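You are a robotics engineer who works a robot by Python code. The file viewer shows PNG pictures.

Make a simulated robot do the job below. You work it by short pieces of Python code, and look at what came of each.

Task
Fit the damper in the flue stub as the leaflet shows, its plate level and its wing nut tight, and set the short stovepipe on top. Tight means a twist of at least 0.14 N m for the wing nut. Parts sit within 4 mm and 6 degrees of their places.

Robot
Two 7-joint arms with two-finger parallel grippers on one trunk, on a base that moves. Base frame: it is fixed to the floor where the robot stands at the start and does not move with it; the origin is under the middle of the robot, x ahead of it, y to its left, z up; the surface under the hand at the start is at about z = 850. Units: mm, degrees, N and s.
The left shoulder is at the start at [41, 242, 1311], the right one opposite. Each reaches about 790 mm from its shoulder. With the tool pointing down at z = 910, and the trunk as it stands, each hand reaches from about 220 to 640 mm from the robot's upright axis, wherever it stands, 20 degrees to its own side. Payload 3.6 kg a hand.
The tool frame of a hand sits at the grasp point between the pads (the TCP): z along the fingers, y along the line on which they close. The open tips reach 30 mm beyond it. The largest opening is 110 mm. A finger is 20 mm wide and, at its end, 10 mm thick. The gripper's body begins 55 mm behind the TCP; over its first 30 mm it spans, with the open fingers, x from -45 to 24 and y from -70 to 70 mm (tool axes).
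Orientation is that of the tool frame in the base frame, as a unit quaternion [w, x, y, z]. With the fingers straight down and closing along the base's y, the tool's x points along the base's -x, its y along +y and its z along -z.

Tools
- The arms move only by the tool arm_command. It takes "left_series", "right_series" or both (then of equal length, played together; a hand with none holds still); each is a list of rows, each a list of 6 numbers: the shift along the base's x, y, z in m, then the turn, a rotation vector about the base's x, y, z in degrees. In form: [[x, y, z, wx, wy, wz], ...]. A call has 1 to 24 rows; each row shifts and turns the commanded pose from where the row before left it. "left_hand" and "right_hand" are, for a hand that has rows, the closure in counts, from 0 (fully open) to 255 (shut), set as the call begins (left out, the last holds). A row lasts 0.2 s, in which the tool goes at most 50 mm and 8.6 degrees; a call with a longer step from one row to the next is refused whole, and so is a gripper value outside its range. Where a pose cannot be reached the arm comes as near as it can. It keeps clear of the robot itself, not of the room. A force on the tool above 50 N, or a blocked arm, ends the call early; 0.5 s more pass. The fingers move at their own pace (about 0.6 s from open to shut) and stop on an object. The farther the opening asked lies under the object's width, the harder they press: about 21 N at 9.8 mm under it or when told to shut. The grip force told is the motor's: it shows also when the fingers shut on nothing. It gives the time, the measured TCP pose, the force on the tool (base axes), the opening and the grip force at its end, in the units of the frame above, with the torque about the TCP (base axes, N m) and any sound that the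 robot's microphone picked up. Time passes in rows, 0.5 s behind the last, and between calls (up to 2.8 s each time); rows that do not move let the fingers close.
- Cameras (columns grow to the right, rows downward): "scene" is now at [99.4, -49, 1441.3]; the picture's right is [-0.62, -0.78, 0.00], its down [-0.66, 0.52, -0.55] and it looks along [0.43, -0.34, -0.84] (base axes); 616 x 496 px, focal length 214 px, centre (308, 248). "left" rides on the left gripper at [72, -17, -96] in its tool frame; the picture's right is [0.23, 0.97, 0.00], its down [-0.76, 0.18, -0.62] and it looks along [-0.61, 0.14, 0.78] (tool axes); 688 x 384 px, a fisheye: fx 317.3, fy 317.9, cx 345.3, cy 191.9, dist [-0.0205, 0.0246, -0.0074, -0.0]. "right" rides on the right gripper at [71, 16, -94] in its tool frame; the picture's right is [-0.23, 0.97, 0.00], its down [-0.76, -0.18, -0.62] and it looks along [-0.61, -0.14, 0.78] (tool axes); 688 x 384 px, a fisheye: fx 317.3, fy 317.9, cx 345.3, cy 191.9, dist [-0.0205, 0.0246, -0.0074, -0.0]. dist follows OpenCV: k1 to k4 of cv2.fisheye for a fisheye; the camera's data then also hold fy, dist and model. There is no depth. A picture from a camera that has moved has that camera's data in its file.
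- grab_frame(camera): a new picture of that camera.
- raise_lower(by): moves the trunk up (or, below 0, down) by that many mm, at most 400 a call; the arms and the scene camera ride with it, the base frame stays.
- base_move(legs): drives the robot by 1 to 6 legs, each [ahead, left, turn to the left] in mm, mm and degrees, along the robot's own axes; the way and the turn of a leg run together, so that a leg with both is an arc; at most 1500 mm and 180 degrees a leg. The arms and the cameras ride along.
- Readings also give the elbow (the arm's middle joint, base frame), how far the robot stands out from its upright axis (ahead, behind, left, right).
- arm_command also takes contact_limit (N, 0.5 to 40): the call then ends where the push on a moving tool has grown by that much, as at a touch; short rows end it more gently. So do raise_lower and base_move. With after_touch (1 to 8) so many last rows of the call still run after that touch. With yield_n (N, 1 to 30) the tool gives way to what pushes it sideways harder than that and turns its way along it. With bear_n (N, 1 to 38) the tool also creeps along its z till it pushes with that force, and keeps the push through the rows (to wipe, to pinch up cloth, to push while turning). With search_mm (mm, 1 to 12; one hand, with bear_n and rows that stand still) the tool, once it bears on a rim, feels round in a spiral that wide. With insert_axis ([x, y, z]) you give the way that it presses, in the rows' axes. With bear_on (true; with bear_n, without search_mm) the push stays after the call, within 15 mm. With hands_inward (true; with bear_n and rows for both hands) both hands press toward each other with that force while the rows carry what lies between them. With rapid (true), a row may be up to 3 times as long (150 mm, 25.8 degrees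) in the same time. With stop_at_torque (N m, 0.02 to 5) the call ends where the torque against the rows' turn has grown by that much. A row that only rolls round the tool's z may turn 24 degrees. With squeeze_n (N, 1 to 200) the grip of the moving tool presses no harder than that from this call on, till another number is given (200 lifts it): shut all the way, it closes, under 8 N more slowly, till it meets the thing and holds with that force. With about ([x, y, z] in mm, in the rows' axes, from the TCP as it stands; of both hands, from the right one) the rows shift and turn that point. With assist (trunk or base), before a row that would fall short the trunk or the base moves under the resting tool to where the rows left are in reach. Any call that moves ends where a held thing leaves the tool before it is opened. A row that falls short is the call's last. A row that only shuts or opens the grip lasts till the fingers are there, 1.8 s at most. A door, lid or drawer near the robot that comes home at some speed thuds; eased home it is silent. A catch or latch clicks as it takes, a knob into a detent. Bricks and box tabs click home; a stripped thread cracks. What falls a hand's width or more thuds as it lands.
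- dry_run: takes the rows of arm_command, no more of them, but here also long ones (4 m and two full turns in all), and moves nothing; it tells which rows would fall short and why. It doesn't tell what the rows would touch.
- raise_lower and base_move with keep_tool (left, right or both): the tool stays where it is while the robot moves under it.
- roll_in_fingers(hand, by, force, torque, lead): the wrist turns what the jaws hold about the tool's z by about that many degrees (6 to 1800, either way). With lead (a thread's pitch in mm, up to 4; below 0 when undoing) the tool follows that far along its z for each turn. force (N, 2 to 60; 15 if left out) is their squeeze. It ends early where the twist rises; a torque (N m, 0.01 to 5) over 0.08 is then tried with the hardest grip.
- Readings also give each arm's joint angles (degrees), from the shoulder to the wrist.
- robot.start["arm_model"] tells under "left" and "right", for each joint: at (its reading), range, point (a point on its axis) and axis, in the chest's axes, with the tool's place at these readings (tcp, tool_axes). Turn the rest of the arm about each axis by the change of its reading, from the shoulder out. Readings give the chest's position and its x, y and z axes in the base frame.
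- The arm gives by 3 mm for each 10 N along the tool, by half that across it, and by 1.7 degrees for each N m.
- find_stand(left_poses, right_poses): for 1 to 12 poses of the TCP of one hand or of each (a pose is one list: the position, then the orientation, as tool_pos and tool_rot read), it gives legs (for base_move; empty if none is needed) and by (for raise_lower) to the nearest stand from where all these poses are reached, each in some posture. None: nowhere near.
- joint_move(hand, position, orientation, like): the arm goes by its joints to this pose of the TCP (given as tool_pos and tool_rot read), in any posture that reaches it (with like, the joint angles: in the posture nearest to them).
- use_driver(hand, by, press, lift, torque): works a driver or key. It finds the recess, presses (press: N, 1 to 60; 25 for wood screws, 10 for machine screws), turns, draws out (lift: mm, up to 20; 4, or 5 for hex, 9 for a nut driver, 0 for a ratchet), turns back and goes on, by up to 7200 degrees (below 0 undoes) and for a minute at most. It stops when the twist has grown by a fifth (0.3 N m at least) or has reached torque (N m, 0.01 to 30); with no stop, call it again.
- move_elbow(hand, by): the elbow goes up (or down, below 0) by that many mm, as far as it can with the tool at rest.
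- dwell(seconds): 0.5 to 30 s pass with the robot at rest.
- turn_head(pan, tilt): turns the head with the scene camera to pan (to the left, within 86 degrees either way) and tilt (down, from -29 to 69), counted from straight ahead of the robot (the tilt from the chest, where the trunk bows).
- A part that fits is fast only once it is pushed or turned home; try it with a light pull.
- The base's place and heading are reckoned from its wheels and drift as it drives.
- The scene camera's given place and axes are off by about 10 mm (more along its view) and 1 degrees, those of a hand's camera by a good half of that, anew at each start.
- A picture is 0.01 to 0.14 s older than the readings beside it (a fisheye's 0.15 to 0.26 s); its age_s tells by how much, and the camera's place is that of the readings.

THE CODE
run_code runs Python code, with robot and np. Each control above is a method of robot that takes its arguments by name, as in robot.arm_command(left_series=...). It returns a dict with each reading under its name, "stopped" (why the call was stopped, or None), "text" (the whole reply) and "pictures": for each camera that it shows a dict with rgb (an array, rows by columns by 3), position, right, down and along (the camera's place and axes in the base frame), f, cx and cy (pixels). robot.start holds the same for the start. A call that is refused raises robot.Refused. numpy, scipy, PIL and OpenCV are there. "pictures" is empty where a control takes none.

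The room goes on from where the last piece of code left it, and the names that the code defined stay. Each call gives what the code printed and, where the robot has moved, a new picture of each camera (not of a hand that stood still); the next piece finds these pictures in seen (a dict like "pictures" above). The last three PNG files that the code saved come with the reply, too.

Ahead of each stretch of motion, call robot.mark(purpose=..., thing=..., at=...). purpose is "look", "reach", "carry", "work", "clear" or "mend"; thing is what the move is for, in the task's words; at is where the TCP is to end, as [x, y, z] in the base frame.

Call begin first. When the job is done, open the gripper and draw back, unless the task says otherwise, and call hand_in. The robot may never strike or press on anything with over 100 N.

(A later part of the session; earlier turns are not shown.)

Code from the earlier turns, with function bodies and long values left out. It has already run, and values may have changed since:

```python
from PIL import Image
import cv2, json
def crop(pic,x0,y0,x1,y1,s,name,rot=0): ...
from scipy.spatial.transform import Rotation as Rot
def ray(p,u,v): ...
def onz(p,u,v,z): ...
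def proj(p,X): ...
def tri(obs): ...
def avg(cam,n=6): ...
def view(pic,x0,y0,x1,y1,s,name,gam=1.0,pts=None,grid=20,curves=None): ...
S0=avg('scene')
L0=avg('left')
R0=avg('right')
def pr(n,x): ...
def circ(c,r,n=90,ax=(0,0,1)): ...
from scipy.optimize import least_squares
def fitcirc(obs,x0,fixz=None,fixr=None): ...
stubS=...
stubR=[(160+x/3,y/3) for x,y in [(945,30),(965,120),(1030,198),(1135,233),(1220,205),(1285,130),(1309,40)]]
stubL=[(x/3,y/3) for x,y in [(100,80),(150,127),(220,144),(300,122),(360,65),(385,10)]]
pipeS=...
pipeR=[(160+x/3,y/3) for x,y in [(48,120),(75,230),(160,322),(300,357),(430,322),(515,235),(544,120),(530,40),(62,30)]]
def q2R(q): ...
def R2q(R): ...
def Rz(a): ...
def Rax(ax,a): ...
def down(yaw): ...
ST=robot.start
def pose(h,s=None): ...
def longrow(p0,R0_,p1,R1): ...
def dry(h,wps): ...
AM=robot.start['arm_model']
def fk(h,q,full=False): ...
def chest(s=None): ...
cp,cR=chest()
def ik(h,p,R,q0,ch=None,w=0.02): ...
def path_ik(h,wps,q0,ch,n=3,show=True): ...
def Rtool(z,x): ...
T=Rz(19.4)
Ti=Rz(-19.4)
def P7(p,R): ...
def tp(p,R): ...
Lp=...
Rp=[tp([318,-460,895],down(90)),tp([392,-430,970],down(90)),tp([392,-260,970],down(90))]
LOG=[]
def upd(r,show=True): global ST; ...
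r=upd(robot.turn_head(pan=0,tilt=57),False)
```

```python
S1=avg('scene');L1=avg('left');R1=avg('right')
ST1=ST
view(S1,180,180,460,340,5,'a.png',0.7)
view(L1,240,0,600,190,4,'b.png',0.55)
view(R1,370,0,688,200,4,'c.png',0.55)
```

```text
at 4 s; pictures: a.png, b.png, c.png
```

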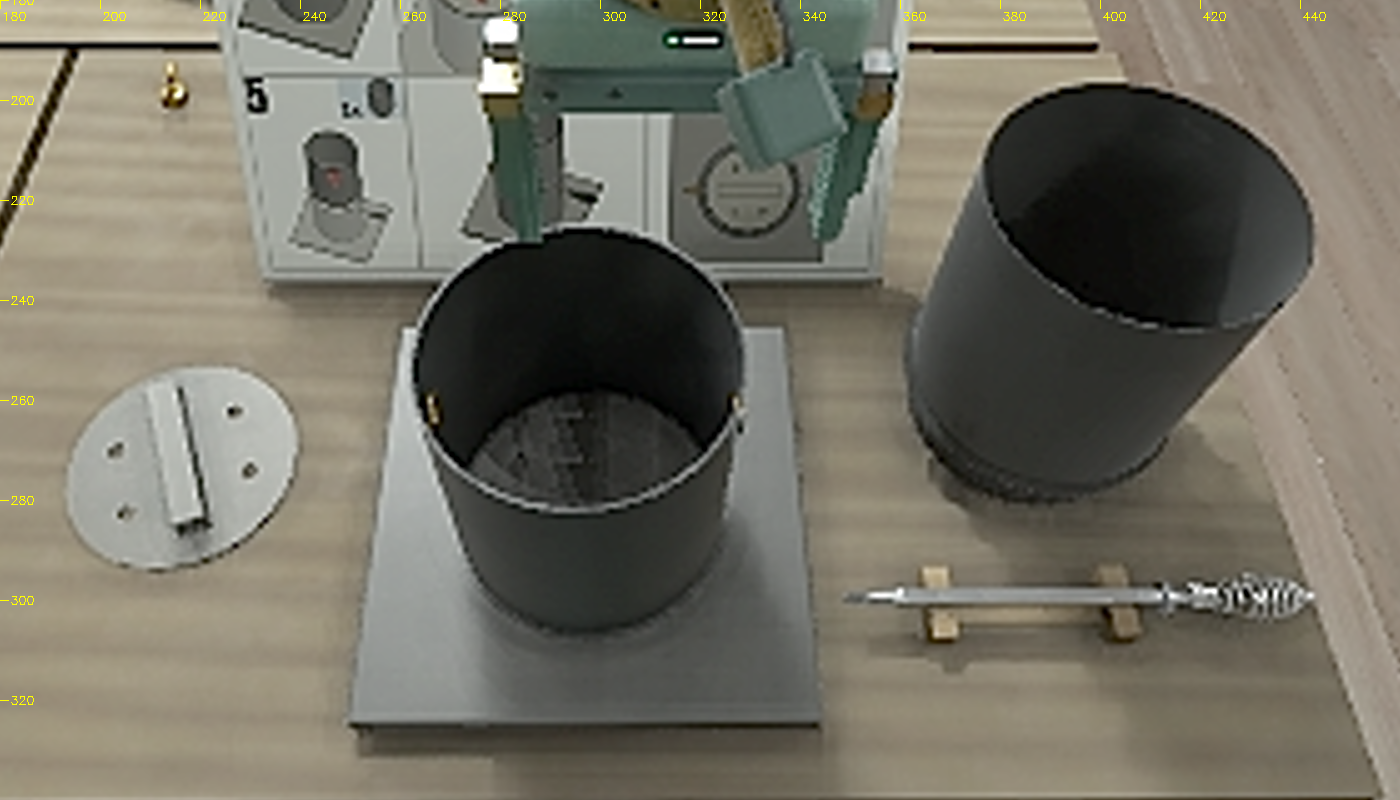

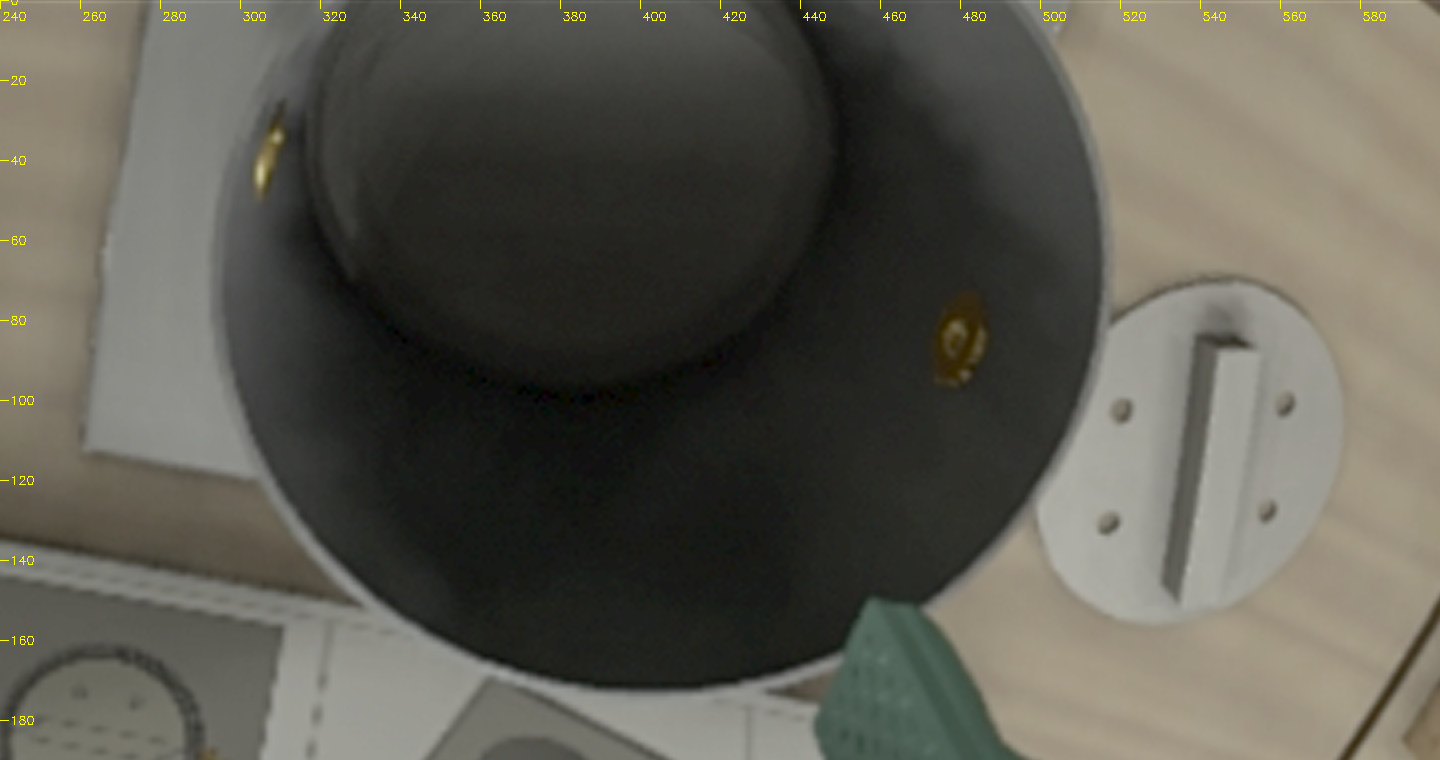

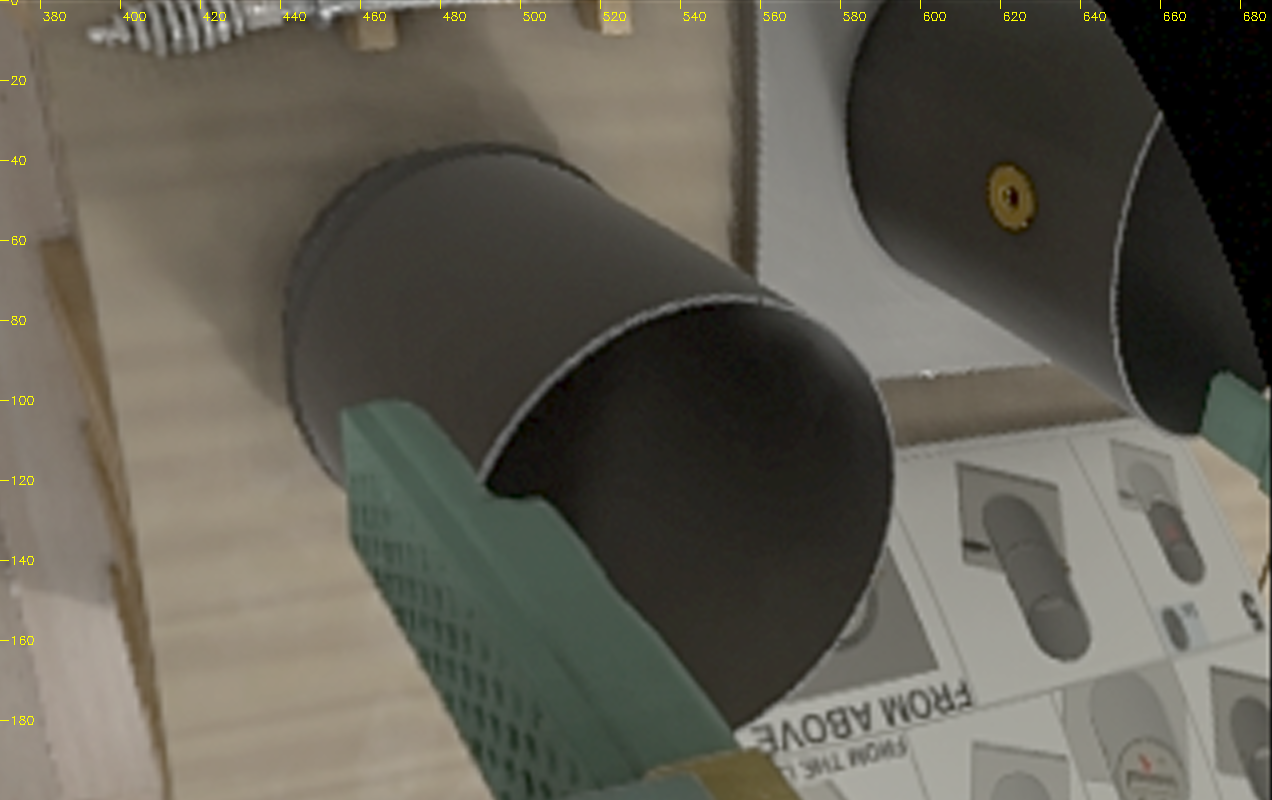

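```python
view(S1,195,180,235,215,24,'a.png',0.8,grid=5)
view(S1,345,280,455,320,12,'b.png',0.8,grid=10)
view(L1,190,130,480,290,5,'c.png',0.7)
```

```text
at 4 s; pictures: a.png, b.png, c.png
```

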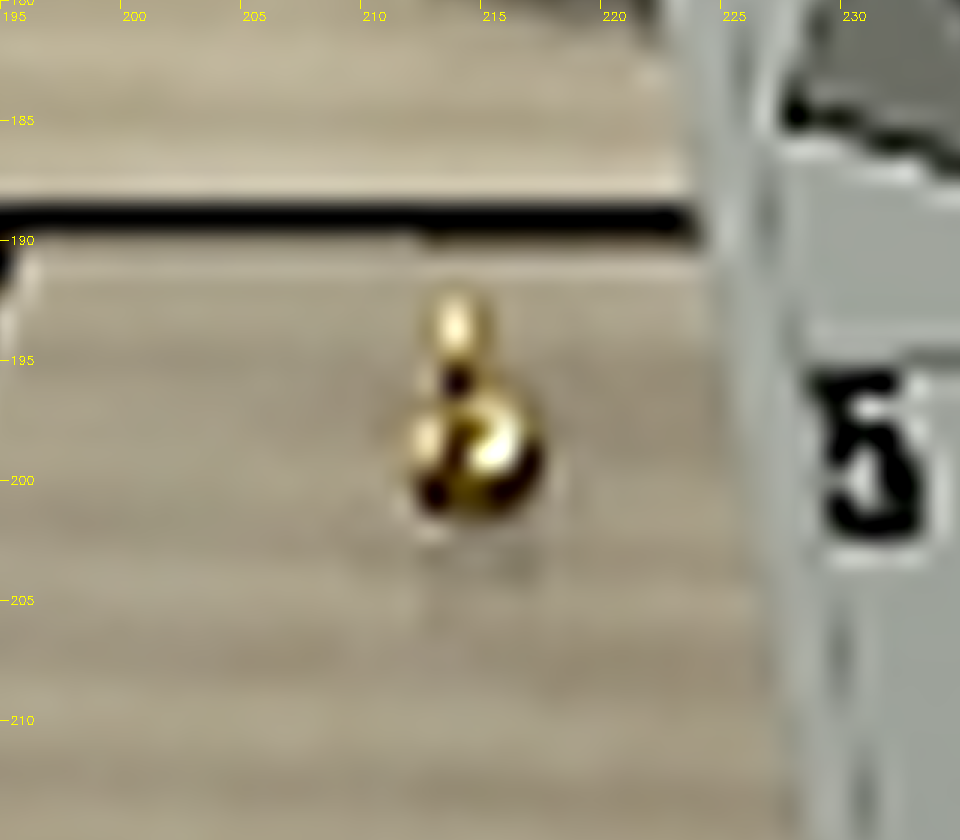

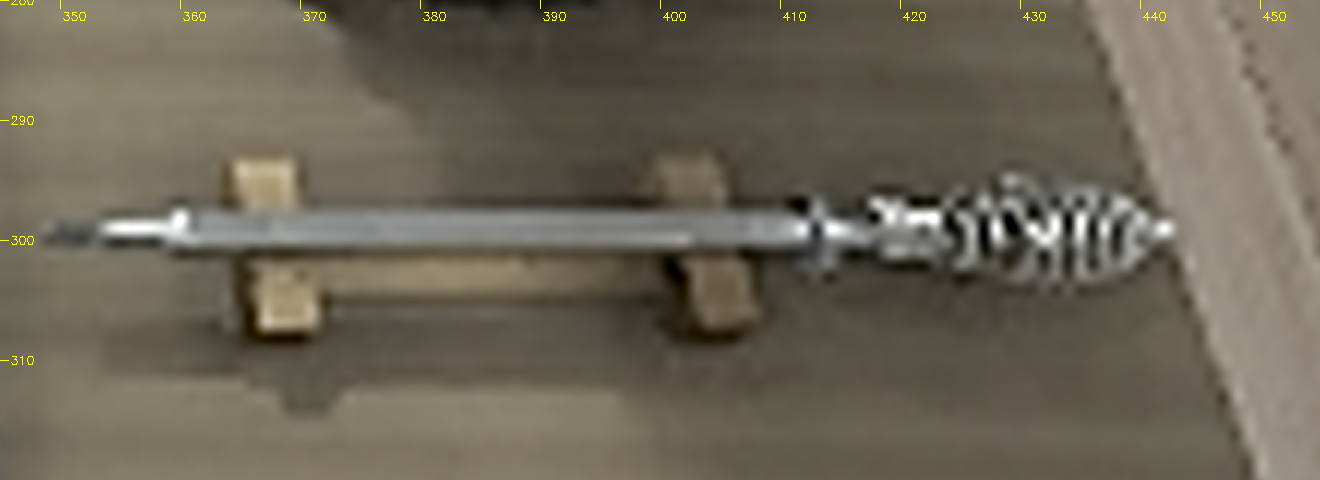

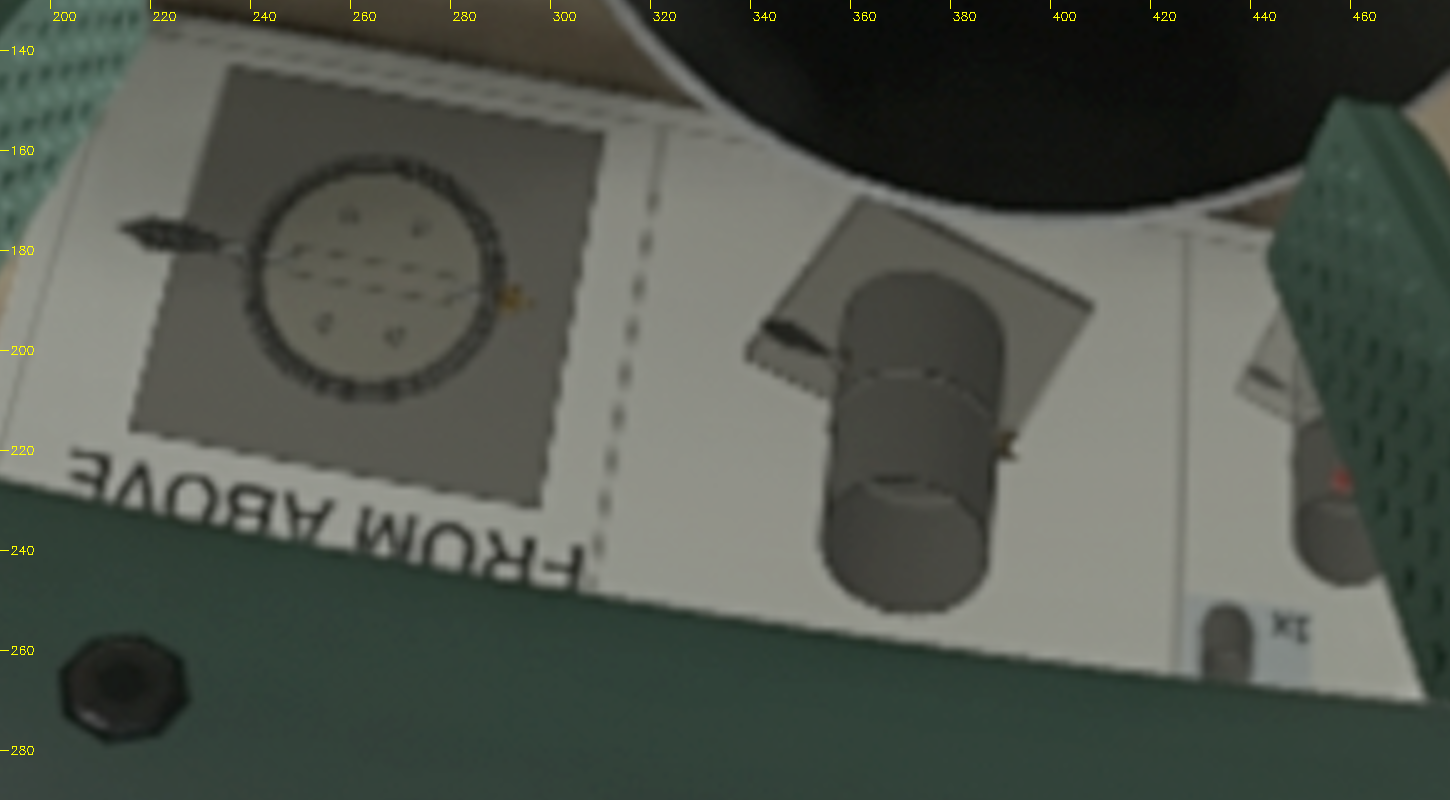

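```python
# working frame B: the robot's frame at this stand
BO=np.array([-48.9,-133.0,0]);BR=Rz(-19.9)
def toB(X): return (np.array(X,float)-BO)@BR
def fromB(X): return np.array(X,float)@BR.T+BO
def picB(p,cam,stand=1):
    q=dict(p);q['position']=toB(p['position'])
    M=np.c_[p['right'],p['down'],p['along']];U,_,Vt=np.linalg.svd(M);M=U@Vt
    for i,k in enumerate(('right','down','along')): q[k]=BR.T@M[:,i]
    q['cam']=cam;q['stand']=stand;return q
def poseB(h,s=None):
    p,R=pose(h,s);return toB(p),BR.T@R
PIC={'S0':picB(S0,'scene',0),'L0':picB(L0,'left',0),'R0':picB(R0,'right',0),'S1':picB(S1,'scene'),'L1':picB(L1,'left'),'R1':picB(R1,'right')}
PAR={};SIG={};PRI={}
def addp(n,v,sig=None):
    PAR[n]=np.array(v,float);PRI[n]=np.array(v,float);SIG[n]=np.ones(len(v))*1e3 if sig is None else np.array(sig,float)
addp('scene',[0]*6,[7,7,12,.8,.8,.8]);addp('left',[0]*6,[4,4,6,.5,.5,.5]);addp('right',[0]*6,[4,4,6,.5,.5,.5])
addp('stand0',[0]*3,[4,4,.5])
def cal(n,P=None):
    P=P or PAR;p=PIC[n] if isinstance(n,str) else n;d=P[p['cam']]
    M=np.c_[p['right'],p['down'],p['along']];pos=p['position']+M@d[:3];M=M@Rot.from_rotvec(np.radians(d[3:])).as_matrix()
    k='stand%d'%p['stand']
    if k in P:
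        s=P[k];pos=Rz(s[2])@pos+[s[0],s[1],0];M=Rz(s[2])@M
    q=dict(p);q['position']=pos;q['right'],q['down'],q['along']=M.T;return q
OBS=[]  # (pic, fn(P)->X, uv, sigma, label)
CIR=[]  # (pic, name, uvs, sigma)
EXTRA=[]
def ob(pic,name,u,v,s=0.5):
    OBS.append((pic,(lambda P,n=name:P[n][:3]) if isinstance(name,str) else name,np.array([u,v],float),s,name if isinstance(name,str) else getattr(name,'lab','fn')))
def rays(p,uv): return np.array([ray(p,u,v) for u,v in uv])
_rc={}
def circres(c,key,uv,P,name):
    M=np.c_[c['right'],c['down'],c['along']]
    if key not in _rc:
        _rc[key]=rays(c,uv)@M
    d=_rc[key]@M.T;x=P[name];o=c['position']
    t=(x[2]-o[2])/d[:,2];X=o+d*t[:,None];e=X[:,:2]-x[:2];r=np.linalg.norm(e,axis=1);n=np.c_[e/r[:,None],np.zeros(len(r))]
    tang=np.c_[-n[:,1],n[:,0],n[:,2]];m=np.cross(tang,d);m/=np.linalg.norm(m,axis=1)[:,None]
    return (r-x[3])*np.abs((n*m).sum(1))/t*c['f']
def solve(show=True,free=None):
    names=list(PAR) if free is None else free
    def unpack(x):
        P=dict(PAR);i=0
        for n in names: P[n]=x[i:i+len(PAR[n])];i+=len(PAR[n])
        return P
    def res(x):
        P=unpack(x);C={n:cal(n,P) for n in PIC};r=[]
        for pic,fn,uv,s,l in OBS: r.append((proj(C[pic],fn(P))[0]-uv)/s)
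        for i,(pic,name,uv,s) in enumerate(CIR): r.append(circres(C[pic],(pic,name,len(uv),float(np.sum(uv))),uv,P,name)/s)
        for f in EXTRA: r.append(np.atleast_1d(f(P,C)))
        for n in names: r.append((P[n]-PRI[n])/SIG[n])
        return np.concatenate(r)
    s=least_squares(res,np.concatenate([PAR[n] for n in names]),loss='soft_l1',f_scale=2,x_scale='jac',max_nfev=40)
    PAR.update(unpack(s.x));cov=np.linalg.pinv(s.jac.T@s.jac);sd=unpack(np.sqrt(np.diag(cov)))
    global COV;COV=(names,cov)
    if show:
        print('cost',round(s.cost,1),len(s.fun))
        for n in names: print(n,PAR[n],'+-',sd[n])
        C={n:cal(n) for n in PIC}
        print([(pic,l,list(np.round(proj(C[pic],fn(PAR))[0]-uv,1))) for pic,fn,uv,s_,l in OBS if np.abs(proj(C[pic],fn(PAR))[0]-uv).max()>1.5*s_])
        print([(pic,name,round(float(np.sqrt(np.mean(circres(C[pic],(pic,name,len(uv),float(np.sum(uv))),uv,PAR,name)**2))),2)) for pic,name,uv,s_ in CIR])
def z(x0,y0,s,l): return [(x0+x/s,y0+y/s) for x,y in l]
# plate holes: far right, near right, far left, near left
H={'S0':z(190,160,5,[(201,591),(240,644),(91,666),(127,723)]),'L0':z(0,0,3,[(922,234),(938,130),(1098,264),(1122,162)]),
 'S1':z(180,180,5,[(235,411),(250,470),(116,450),(126,513)]),'L1':z(240,0,4,[(1109,523),(1122,410),(1268,511),(1286,404)])}
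for i in range(4):
    addp('h%d'%i,onz(PIC['S1'],*H['S1'][i],853))
    for k in H: ob(k,'h%d'%i,*H[k][i])
for i,a in zip((0,2,3),z(160,0,3,[(1250,205),(1333,195),(1337,128)])): ob('R0','h%d'%i,*a)
pts={'FL':{'S0':(258.8,252.4),'L0':(214,81.7),'S1':(260.3,245.6)},'FR':{'R0':(388,57),'S1':(336.4,245.6),'L1':(261.2,112.3)},'NL':{'S0':(279,328.5),'S1':(249.8,324.3)},'NR':{'S0':(364.3,298.8),'S1':(344.2,324.5)},
 'gLi':{'R0':(565.7,21.8),'L1':(479.8,85),'S1':(266.4,261.8)},'gRi':{'S0':(335.4,246.7),'L1':(307.3,38),'S1':(327.3,261.8)},
 'lBL':{'S0':(225.5,250.7),'L0':(271,141.7),'S1':(233.7,236.3),'R0':(559.3,117)},'lBR':{'S0':(343.4,219.3),'R0':(336.3,78.5),'S1':(356.2,236.3)}}
for n,d in pts.items():
    addp(n,tri([(PIC[k],*a) for k,a in d.items()])[0])
    for k,a in d.items(): ob(k,n,*a,0.7)
addp('stub',[392,20,1005,78]);addp('pipe',[467,-252,1030,78])
CIR[:]=[('S0','stub',stubS,.7),('R0','stub',stubR,1),('L0','stub',stubL,1),('S0','pipe',pipeS,.7),('R0','pipe',pipeR,1),
 ('S1','stub',z(180,180,5,[(413,365),(432,298),(490,245),(580,225),(660,243),(722,290),(745,360),(728,432),(670,490),(580,513),(490,488),(432,432)]),.7),
 ('S1','pipe',z(180,180,5,[(984,165),(1020,108),(1110,84),(1200,105),(1280,160),(1314,235),(1280,305),(1190,329),(1090,302),(1010,235)]),.7),
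 ('L1','stub',z(240,0,4,[(215,270),(245,420),(350,585),(500,672),(660,692),(830,660),(960,580),(1060,450),(1108,270),(1085,110),(1030,15),(240,130)]),1),
 ('R1','pipe',z(370,0,4,[(485,475),(540,395),(640,320),(740,297),(830,325),(885,410),(893,480),(865,595),(790,690)]),1),
 ('R1','stub',z(370,0,4,[(1160,120),(1130,190),(1114,280),(1120,360),(1140,412)]),1)]
EXTRA.append(lambda P,C:[(P['h%d'%i][2]-P['h0'][2])/0.2 for i in(1,2,3)]+[(P[n][2]-P['FL'][2])/0.2 for n in('FR','NL','NR')]+[(P['gLi'][2]-P['gRi'][2])/.3,(P['h0'][2]-853)/4])
solve()
```

```text
cost 24.7 249
scene [ 2.09 -4.29 14.09  0.45  0.5  -0.03] +- [2.53 3.06 3.18 0.27 0.28 0.25]
left [ 5.61  0.43  6.61  0.44  0.01 -0.03] +- [1.93 2.41 2.69 0.31 0.23 0.25]
right [ 2.46  1.43 -9.83 -0.34 -0.09  0.56] +- [2.94 2.96 3.29 0.29 0.24 0.25]
stand0 [ 0.    1.12 -0.5 ] +- [0.85 1.36 0.12]
h0 [457.48 246.12 851.59] +- [3.19 2.95 3.5 ]
h1 [416.91 229.68 851.58] +- [2.91 2.72 3.51]
h2 [430.74 312.45 851.6 ] +- [3.17 3.17 3.51]
h3 [390.1  296.13 851.59] +- [2.9  2.93 3.51]
FL [512.55 146.61 863.7 ] +- [3.65 2.9  4.43]
FR [512.71 -97.77 863.7 ] +- [3.53 2.57 4.42]
NL [267.98 146.14 863.7 ] +- [2.31 2.35 4.43]
NR [266.83 -96.37 863.7 ] +- [2.34 2.29 4.43]
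gLi [390.98  98.46 968.93] +- [2.47 2.47 3.84]
gRi [390.71 -50.39 968.93] +- [2.49 2.   3.84]
lBL [558.22 246.81 853.15] +- [4.04 3.48 4.22]
lBR [ 559.57 -168.4   849.93] +- [4.32 3.03 5.76]
stub [ 389.74   24.04 1020.4    76.46] +- [2.33 1.94 3.05 0.55]
pipe [ 464.99 -245.38 1044.71   76.23] +- [3.08 2.66 3.26 0.6 ]
[]
[('S0', 'stub', 0.29), ('R0', 'stub', 0.44), ('L0', 'stub', 1.25), ('S0', 'pipe', 0.33), ('R0', 'pipe', 0.48), ('S1', 'stub', 0.52), ('S1', 'pipe', 0.29), ('L1', 'stub', 0.55), ('R1', 'pipe', 0.45), ('R1', 'stub', 0.5)]
at 4 s; pictures: none, as the robot has not moved
```

```python
def dryB(h,wps): return dry(h,[(fromB(p),BR@R) for p,R in wps])
def chestB(s=None):
    p,R=chest(s);return toB(p),BR.T@R
C1=cal('S1')
for n,uv in dict(tip=(349,299.6),sq0=(359.5,299.4),collar=(413.3,299.3),h0=(418,299.2),hc=(432.5,299.2),end=(443,299.1)).items(): print(n,onz(C1,*uv,880))
print(tri([(C1,443,299.1),(cal('R1'),392,8.5),(cal('S0'),434,252)]),tri([(C1,349,299.6),(cal('S0'),360.7,275.7)]))
print('nut',onz(C1,215,199.5,855),'table',[onz(C1,*a,850) for a in [(456.5,339.5),(404,191),(195,190),(136,340)]])
r=dryB('right',[([389,-245,1110],down(90)),([389,-245,1030],down(90)),([490,-275,1040],down(90)),([490,-275,1110],down(90)),([318,-330,1050],down(90)),([318,-330,900],down(90)),([390,-280,990],down(90)),([390,-110,990],down(90))])
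r=dryB('left',[([424,271,1000],down(22)),([424,271,885],down(22)),([424,271,1070],down(0)),([390,24,1070],down(-90)),([390,24,992],down(-90))])
for q0 in([80,45,-90,100,117,-107,31],ST['right_joint angles']):
    q,e,m=ik('right',[389,-245,1110],down(90),np.array(q0,float),chestB());print(q,e,m)
    path_ik('right',[([389,-245,1030],down(90)),([490,-275,1040],down(90)),([318,-330,900],down(90)),([390,-280,990],down(90)),([390,-110,990],down(90))],q,chestB())
```

```text
tip [ 326.6  -113.19  880.  ]
sq0 [ 327.08 -141.33  880.  ]
collar [ 326.99 -285.62  880.  ]
h0 [ 327.24 -298.33  880.  ]
hc [ 327.14 -337.32  880.  ]
end [ 327.34 -365.69  880.  ]
(array([ 331.32, -373.66,  867.16]), [array([-0.1,  0.2]), array([0.2, 0.6]), array([ 0.2, -0. ])]) (array([ 329.93, -114.71,  872.78]), [array([-0. , -0.3]), array([0.1, 0.2])])
nut [728.45 345.59 855.  ] table [array([ 231.53, -382.36,  850.  ]), array([ 783.15, -387.82,  850.  ]), array([786.35, 439.5 , 850.  ]), array([233.5 , 430.22, 850.  ])]
right right hand would fall short: row 8 (row 8: joint 1, 2 at its end (1 is at the shoulder); short by 94.0 mm and 0.0 degrees; the last pose is in reach with the trunk moved by -100.0 mm; with assist the robot looks for a place from which the rows are in reach)
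left every row is in reach
[  91.34   58.09  -89.8   120.6   123.03 -108.4     7.2 ] 0.0007988737461199799 23.400172218774372
   right [ 389 -245 1030] [  77.   57.  -89.  118.  108. -101.    3.] err 0.0 margin 26 elbow [ 228. -483. 1259.]
   right [ 490 -275 1040] [  79.   48.  -84.   92.  113. -104.  -14.] err 0.0 margin 51 elbow [ 262. -452. 1257.]
   right [ 318 -330  900] [ 47.  69. -81. 116.  81. -79. -15.] err 0.0 margin 28 elbow [ 138. -519. 1216.]
   right [ 390 -280  990] [ 64.  60. -79. 114. 101. -99.  -6.] err 0.0 margin 30 elbow [ 200. -493. 1226.]
   right [ 390 -110  990] [  72.   33.  -90.  110.  102. -103.   19.] err 0.0 margin 34 elbow [ 300. -383. 1213.]
[-48.58 133.85  40.   120.58 123.4  -71.29 -10.89] 0.004474389492648422 13.149717680037725
   right [ 389 -245 1030] [-59. 138.  35. 118. 110. -58. -10.] err 0.0 margin 7 elbow [ 267. -432. 1404.]
   right [ 490 -275 1040] [-65. 143.  40.  92. 127. -64. -32.] err 0.0 margin 1 elbow [ 289. -412. 1388.]
   right [ 318 -330  900] [-66. 147.   4. 117.  62. -19.   9.] err 7.5 margin 0 elbow [ 297. -406. 1377.]
   right [ 390 -280  990] [-61. 138.  28. 114. 105. -50. -16.] err 0.0 margin 5 elbow [ 269. -437. 1391.]
   right [ 390 -110  990] [-66. 147.  43. 120.  98. -47.   4.] err 54.5 margin 0 elbow [ 303. -391. 1387.]
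at 4 s; pictures: scene
```

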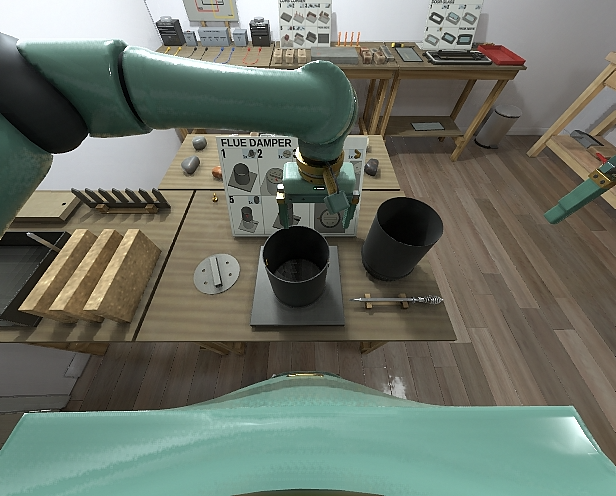

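```python
cp,cR=chestB()
q0=np.array(ST['right_joint angles'])
for tgt,yaw in(([385,-262,1150],90),([370,-330,1170],60)):
    q1,e,m=ik('right',tgt,down(yaw),np.array([85,58,-90,118,120,-105,7.]),chestB());print(q1,e,m)
    for t in np.linspace(0,1,9):
        p,R,pts=fk('right',q0+(q1-q0)*t,True);print(round(t,2),cR@p+cp,(cR@R)[:,2],'elbow',cR@pts[3]+cp)
h=np.array([PAR['h%d'%i] for i in range(4)]);d=(h[0]-h[1])+(h[2]-h[3]);e=(h[2]-h[0])+(h[3]-h[1])
print(h.mean(0),np.degrees(np.arctan2(d[1],d[0])),np.degrees(np.arctan2(e[1],e[0]))-90)
```

```text
[ 101.7    61.07  -94.25  121.11  130.67 -110.24    5.5 ] 0.0014518435072618356 22.887939448545396
0.0 [ 348.36 -445.55 1214.7 ] [-0. -0. -1.] elbow [  75.78 -491.99 1490.29]
0.12 [ 324.83 -462.89 1196.23] [ 0.02  0.09 -1.  ] elbow [  42.58 -517.32 1451.71]
0.25 [ 313.6  -457.86 1169.93] [ 0.02  0.19 -0.98] elbow [  27.85 -535.61 1405.97]
0.38 [ 315.26 -434.56 1144.74] [ 0.01  0.27 -0.96] elbow [  32.67 -546.51 1360.58]
0.5 [ 326.33 -398.89 1127.14] [-0.02  0.32 -0.95] elbow [  55.24 -549.95 1322.82]
0.62 [ 341.79 -357.6  1119.88] [-0.05  0.32 -0.94] elbow [  91.26 -546.13 1298.71]
0.75 [ 357.54 -317.41 1122.47] [-0.07  0.27 -0.96] elbow [ 134.57 -535.48 1292.17]
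0.88 [ 371.8  -284.13 1132.97] [-0.06  0.16 -0.99] elbow [ 178.17 -518.64 1304.61]
1.0 [ 385.02 -261.99 1150.01] [-0. -0. -1.] elbow [ 215.16 -496.37 1334.8 ]
[ 106.51   72.62  -95.43  121.3   135.33 -115.31   26.97] 0.002243868356348711 22.698263011020785
0.0 [ 348.36 -445.55 1214.7 ] [-0. -0. -1.] elbow [  75.78 -491.99 1490.29]
0.12 [ 322.5  -466.46 1204.11] [ 0.01  0.07 -1.  ] elbow [  39.76 -513.79 1458.54]
0.25 [ 307.09 -468.19 1184.64] [ 0.02  0.15 -0.99] elbow [  19.74 -530.64 1419.15]
0.38 [ 303.78 -454.28 1163.88] [ 0.01  0.22 -0.98] elbow [  17.01 -542.3  1378.56]
0.5 [ 310.57 -429.62 1147.96] [-0.01  0.27 -0.96] elbow [  30.44 -548.72 1343.16]
0.62 [ 323.67 -399.76 1140.33] [-0.03  0.28 -0.96] elbow [  56.71 -550.01 1318.41]
0.75 [ 339.35 -370.18 1141.88] [-0.05  0.23 -0.97] elbow [  90.81 -546.45 1308.17]
0.88 [ 355.15 -345.72 1151.99] [-0.04  0.14 -0.99] elbow [ 126.83 -538.41 1314.23]
1.0 [ 370.02 -329.99 1170.  ] [-0. -0. -1.] elbow [ 158.66 -526.38 1336.18]
[423.81 271.09 851.59] 21.97093784206923 21.965372023825495
at 4 s; pictures: none, as the robot has not moved
```

```python
from scipy.interpolate import PchipInterpolator
def cnt(w): return int(round(255*(1-w/110)))
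def traj(p0,R0_,wps,step=38,astep=7.5,n=None,ease=True,smooth=True):
    Ps=[np.array(p0,float)]+[np.array(w[0],float) for w in wps];Rs=[R0_]+[w[1] for w in wps]
    rv=[Rot.from_matrix(Rs[i+1]@Rs[i].T).as_rotvec() for i in range(len(wps))]
    L=[max(np.linalg.norm(Ps[i+1]-Ps[i])/step,np.degrees(np.linalg.norm(rv[i]))/astep,1e-3) for i in range(len(wps))]
    s=np.r_[0,np.cumsum(L)]
    f=PchipInterpolator(s,np.array(Ps)) if smooth and len(wps)>1 else (lambda t:np.array([np.interp(t,s,np.array(Ps)[:,k]) for k in range(3)]))
    N=n or max(1,int(np.ceil(s[-1]))+(1 if ease else 0))
    while True:
        w=np.ones(N)
        if ease and N>=3: w[0]=w[-1]=0.5
        ts=np.r_[0,np.cumsum(w)]/w.sum()*s[-1];out=[]
        for t in ts:
            i=min(np.searchsorted(s,t,side='right')-1,len(wps)-1)
            out.append((f(t),Rot.from_rotvec(rv[i]*(t-s[i])/L[i]).as_matrix()@Rs[i]))
        rows=[[float(x) for x in np.r_[BR@(b[0]-a[0])/1000,BR@np.degrees(Rot.from_matrix(b[1]@a[1].T).as_rotvec())]] for a,b in zip(out[:-1],out[1:])]
        A=np.array(rows)
        if np.linalg.norm(A[:,:3],axis=1).max()<0.0495 and np.linalg.norm(A[:,3:],axis=1).max()<8.5: return rows
        N+=1
def brief(r):
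    print('t',r.get('time_s'),'stopped:',r['stopped'])
    for h in('left','right'):
        p,R=poseB(h);print(h,'p',np.round(p,1),'x',np.round(R[:,0],3).tolist(),'z',np.round(R[:,2],3).tolist(),'F',np.round(np.array(ST[h+'_ft_force'])@BR,1),'M',np.round(np.array(ST[h+'_moment'])@BR,2),'w',ST[h+'_grip_width'],'g',ST[h+'_gripper_force'],'q',np.round(ST[h+'_joint angles']))
    known=('time_s','left_','right_','trunk travel','robot x','stands out','chest ','head pan')
    for l in r['text'].split('\n'):
        if not l.startswith(known): print('  >',l)
def go(left=None,right=None,lw=None,rw=None,step=38,astep=7.5,ease=True,smooth=True,tail=0,**kw):
    W={h:w for h,w in(('left',left),('right',right)) if w is not None}
    rows={h:traj(*poseB(h),w,step,astep,None,ease,smooth) for h,w in W.items()}
    while len(set(map(len,rows.values())))>1:
        N=max(map(len,rows.values()));rows={h:traj(*poseB(h),w,step,astep,N,ease,smooth) for h,w in W.items()}
    a={h+'_series':v+[[0.]*6]*tail for h,v in rows.items()}
    if lw is not None:a['left_hand']=cnt(lw)
    if rw is not None:a['right_hand']=cnt(rw)
    r=upd(robot.arm_command(**a,**kw),False);brief(r);return r
def rel(h,rows,w=None,**kw):
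    a={h+'_series':[[float(x) for x in np.r_[BR@np.array(q[:3],float)/1000,BR@np.array(q[3:] if len(q)>3 else [0,0,0],float)]] for q in rows]}
    if w is not None:a[h+'_hand']=cnt(w)
    r=upd(robot.arm_command(**a,**kw),False);brief(r);return r
def mark(purpose,thing,at): robot.mark(purpose=purpose,thing=thing,at=[float(round(x,1)) for x in fromB(at)])
STAND=1;SNAP={}
def snap(name,cam,n=5):
    PIC[name]=picB(avg(cam,n),cam,STAND);SNAP[name]={h:poseB(h) for h in('left','right')};return cal(name)
mark('reach','damper plate',[424,271,885])
r=go(left=[([420,170,1095],down(15)),([424,271,975],down(22))],lw=45)
mark('reach','short stovepipe',[389,-245,1030])
r=upd(robot.joint_move(hand='right',position=[float(x) for x in fromB([385,-262,1150])],orientation=R2q(BR@down(90)),like=[101,61,-94,121,130,-110,5]),False);brief(r)
```

```text
t 6.4 stopped: None
left p [422.1 271.2 975.8] x [-0.927, -0.376, 0.0] z [0.001, -0.002, -1.0] F [-0.5 -0.1 -0.1] M [-0.   -0.02  0.  ] w 44.5 g 0.1 q [  84.   53. -105.  106.  102.  -83.  102.]
right p [ 347.5 -447.1 1212.4] x [-1.0, 0.0, 0.002] z [-0.002, -0.0, -1.0] F [-0.2  0.3  0.5] M [0.01 0.   0.02] w 110.1 g 0.0 q [  2. 126.  -7. 112. 146. -83.  39.]
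  > left joints allow a turn about the tool's z of: [270.0, -70.0]
t 9.9 stopped: None
left p [422.3 271.1 975.7] x [-0.927, -0.376, 0.0] z [0.001, -0.002, -1.0] F [-0.5 -0.1 -0.3] M [ 0.01 -0.02 -0.03] w 44.5 g 0.0 q [  84.   53. -105.  106.  102.  -83.  101.]
right p [ 385.6 -262.  1149.2] x [-0.005, -1.0, -0.001] z [-0.004, 0.001, -1.0] F [ 1.4 -0.9  0.5] M [-0.03  0.01 -0.01] w 110.1 g 0.0 q [ 101.   61.  -93.  121.  131. -111.    6.]
at 10 s; pictures: scene, right, left
```

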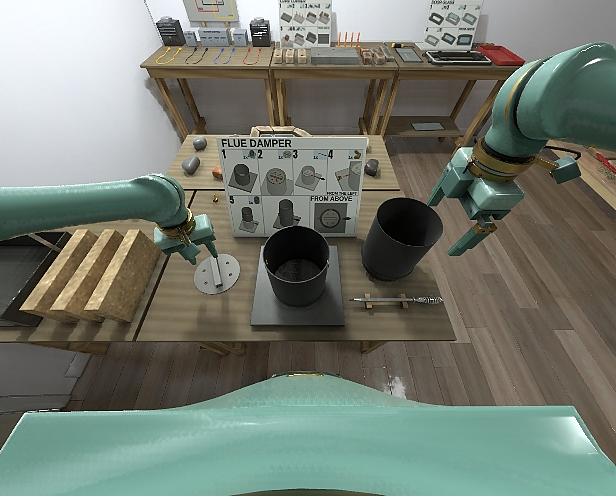

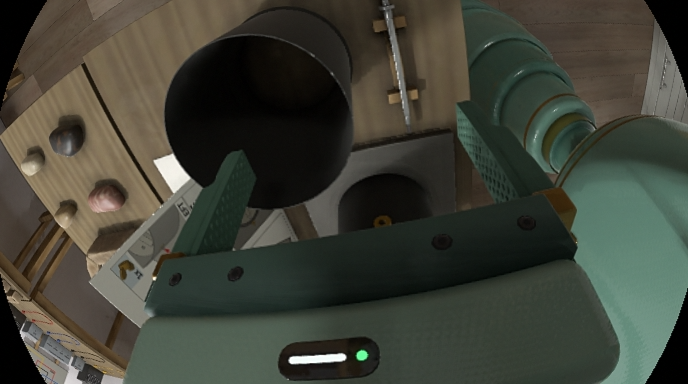

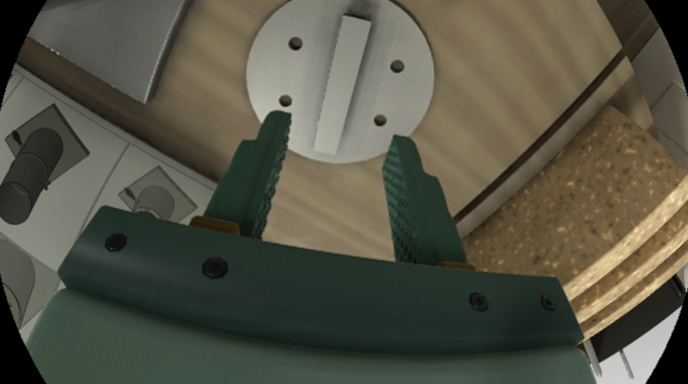

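```python
S2=snap('S2','scene');L2=snap('L2','left');R2=snap('R2','right')
view(S2,210,130,375,245,8,'a.png',0.9)
view(L2,130,0,450,180,4.5,'b.png',0.7,pts=[PAR['h%d'%i] for i in range(4)]+[PAR['FL']])
view(R2,150,0,480,240,4,'c.png',0.55,pts=[PAR['NR'],PAR['gRi']],curves=[circ(PAR['pipe'][:3],PAR['pipe'][3])])
```

```text
at 10 s; pictures: a.png, b.png, c.png
```

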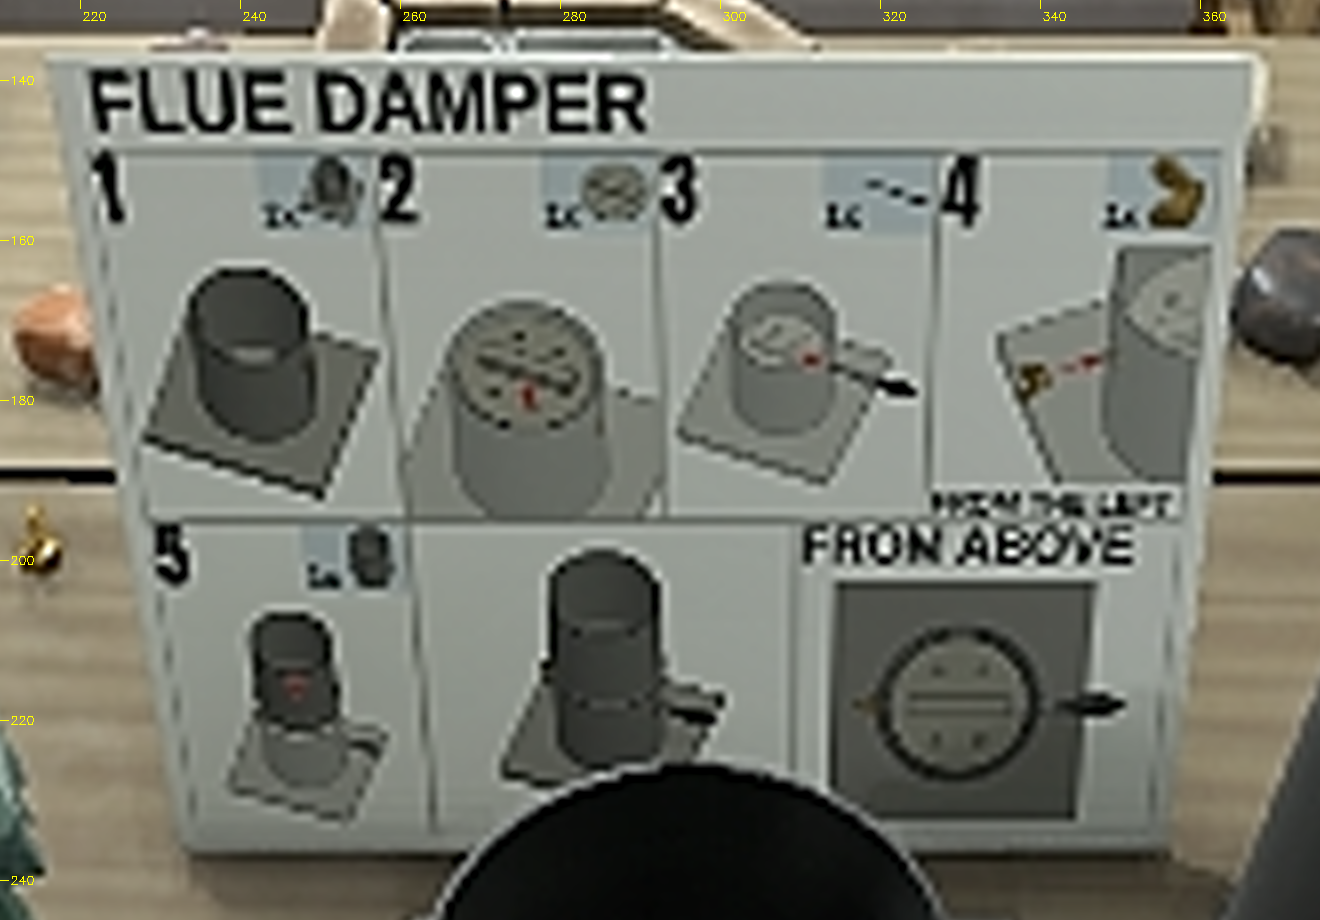

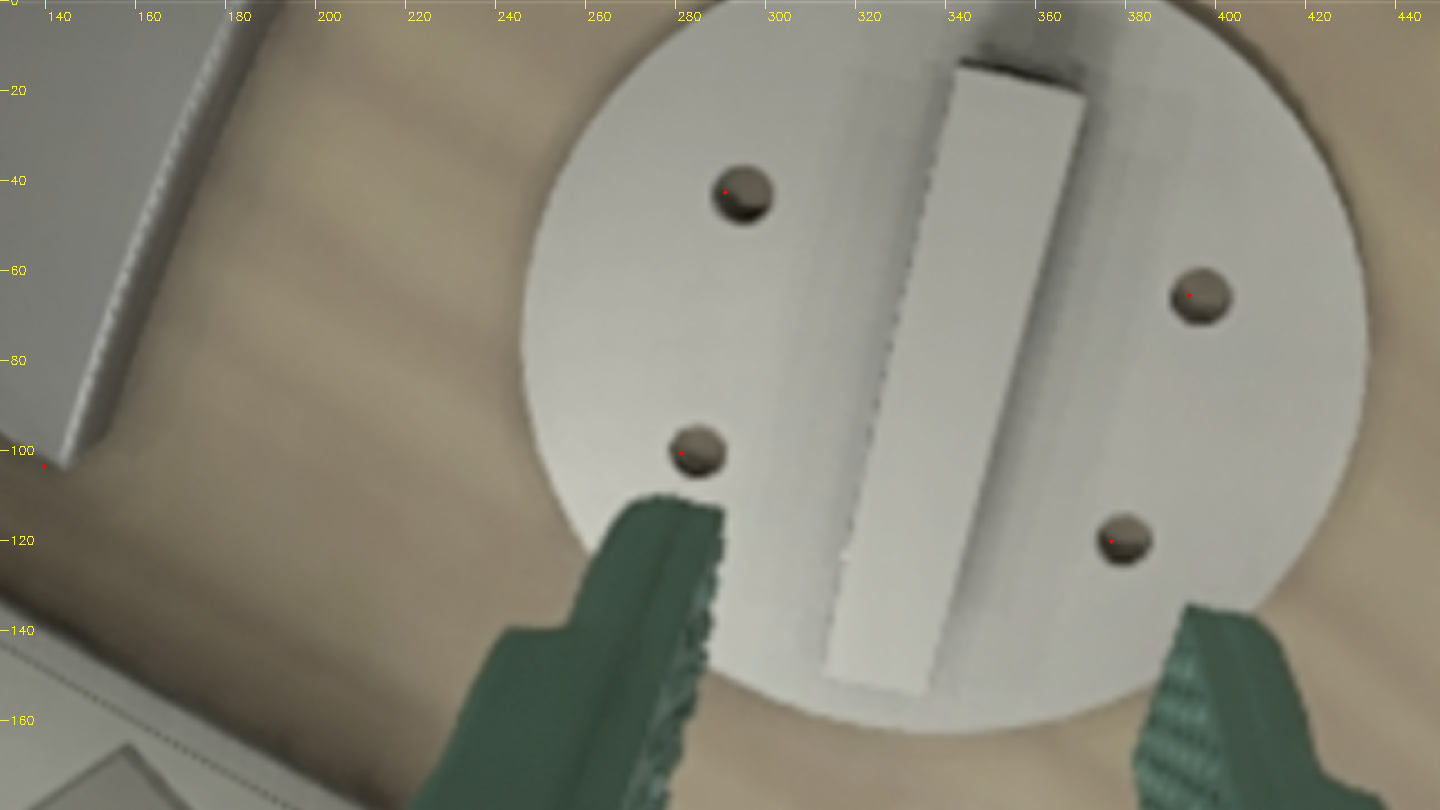

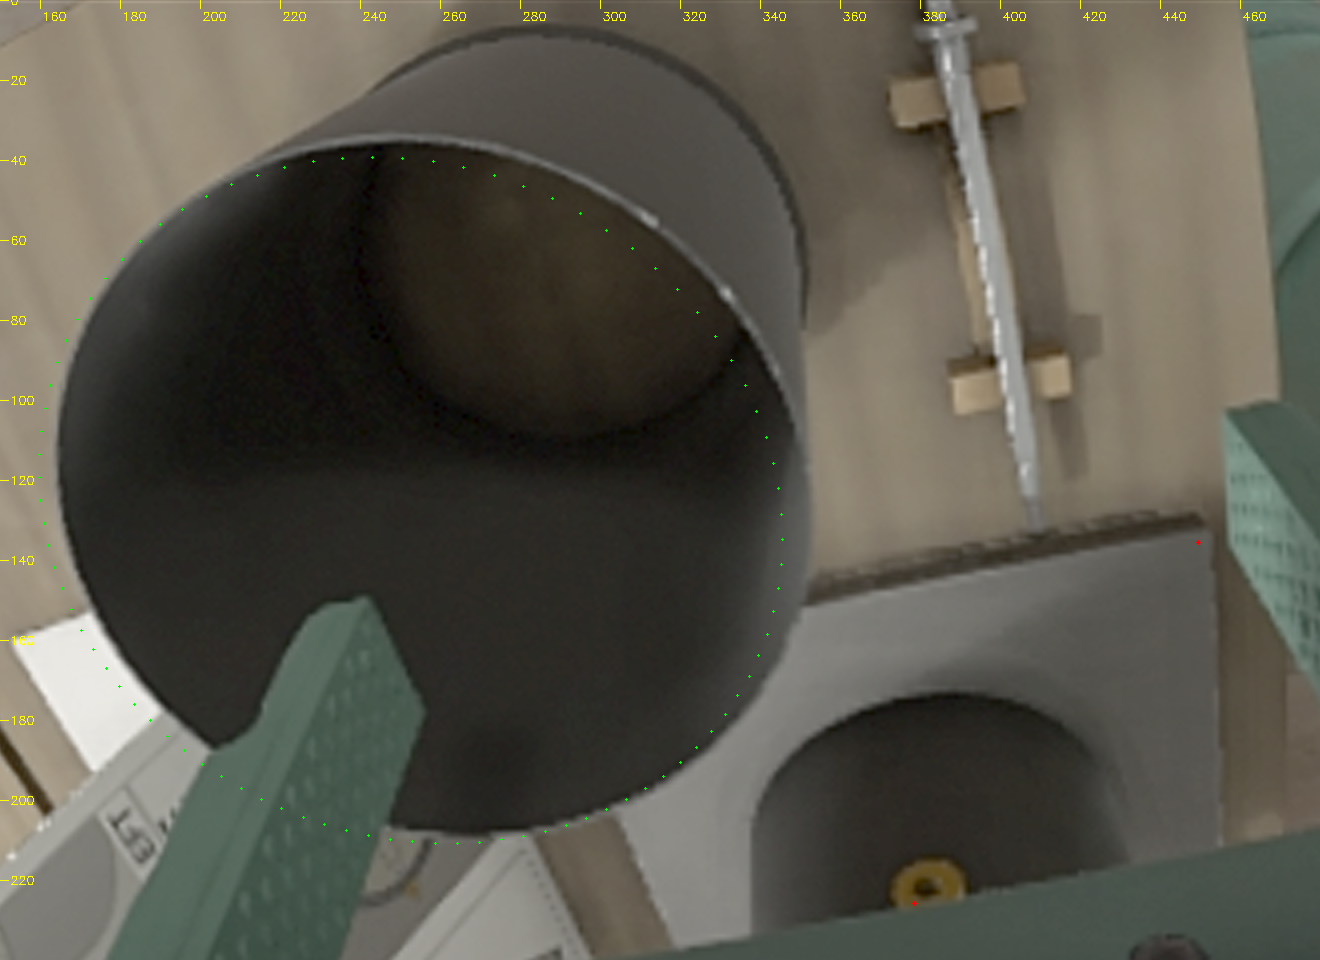

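```python
def tiles(items,name,s=10,half=15,gam=0.6,cols=4):
    ims=[]
    for pic,u,v,*rest in items:
        x0,y0=int(round(u))-half,int(round(v))-half
        a=((pic['rgb']/255.)**gam*255).astype(np.uint8)
        im=cv2.warpAffine(a,np.array([[s,0,-x0*s],[0,s,-y0*s]],float),(2*half*s,2*half*s),flags=cv2.INTER_CUBIC)
        cv2.circle(im,(int((u-x0)*s),int((v-y0)*s)),2,(255,0,0),-1)
        for k in range(0,2*half):
            if (x0+k)%5==0: cv2.line(im,(k*s,0),(k*s,6),(255,255,0),1);cv2.putText(im,str(x0+k),(k*s-10,18),0,0.35,(255,255,0),1)
            if (y0+k)%5==0: cv2.line(im,(0,k*s),(6,k*s),(255,255,0),1);cv2.putText(im,str(y0+k),(8,k*s+4),0,0.35,(255,255,0),1)
        if rest:
            for c in rest[0]:
                for a_,b_ in proj(pic,c): cv2.circle(im,(int(round((a_-x0)*s)),int(round((b_-y0)*s))),1,(0,255,0),-1)
        ims.append(im)
    while len(ims)%cols: ims.append(ims[0]*0)
    Image.fromarray(np.vstack([np.hstack(ims[i:i+cols]) for i in range(0,len(ims),cols)])).save(name)
tiles([(L0,219.5,101),(L0,459,151),(L2,291,113),(L2,393.5,134),(L0,115.3,242),(L0,214.7,267.5),(L0,479,301),(L0,547,302),(R2,242,149.5),(R2,456.3,102.5),(R2,256.5,178),(R2,382,222),(R2,175,279),(R2,235,273),(R2,442,242),(R2,526.5,223)],'a.png')
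```

```text
at 10 s; pictures: a.png
```

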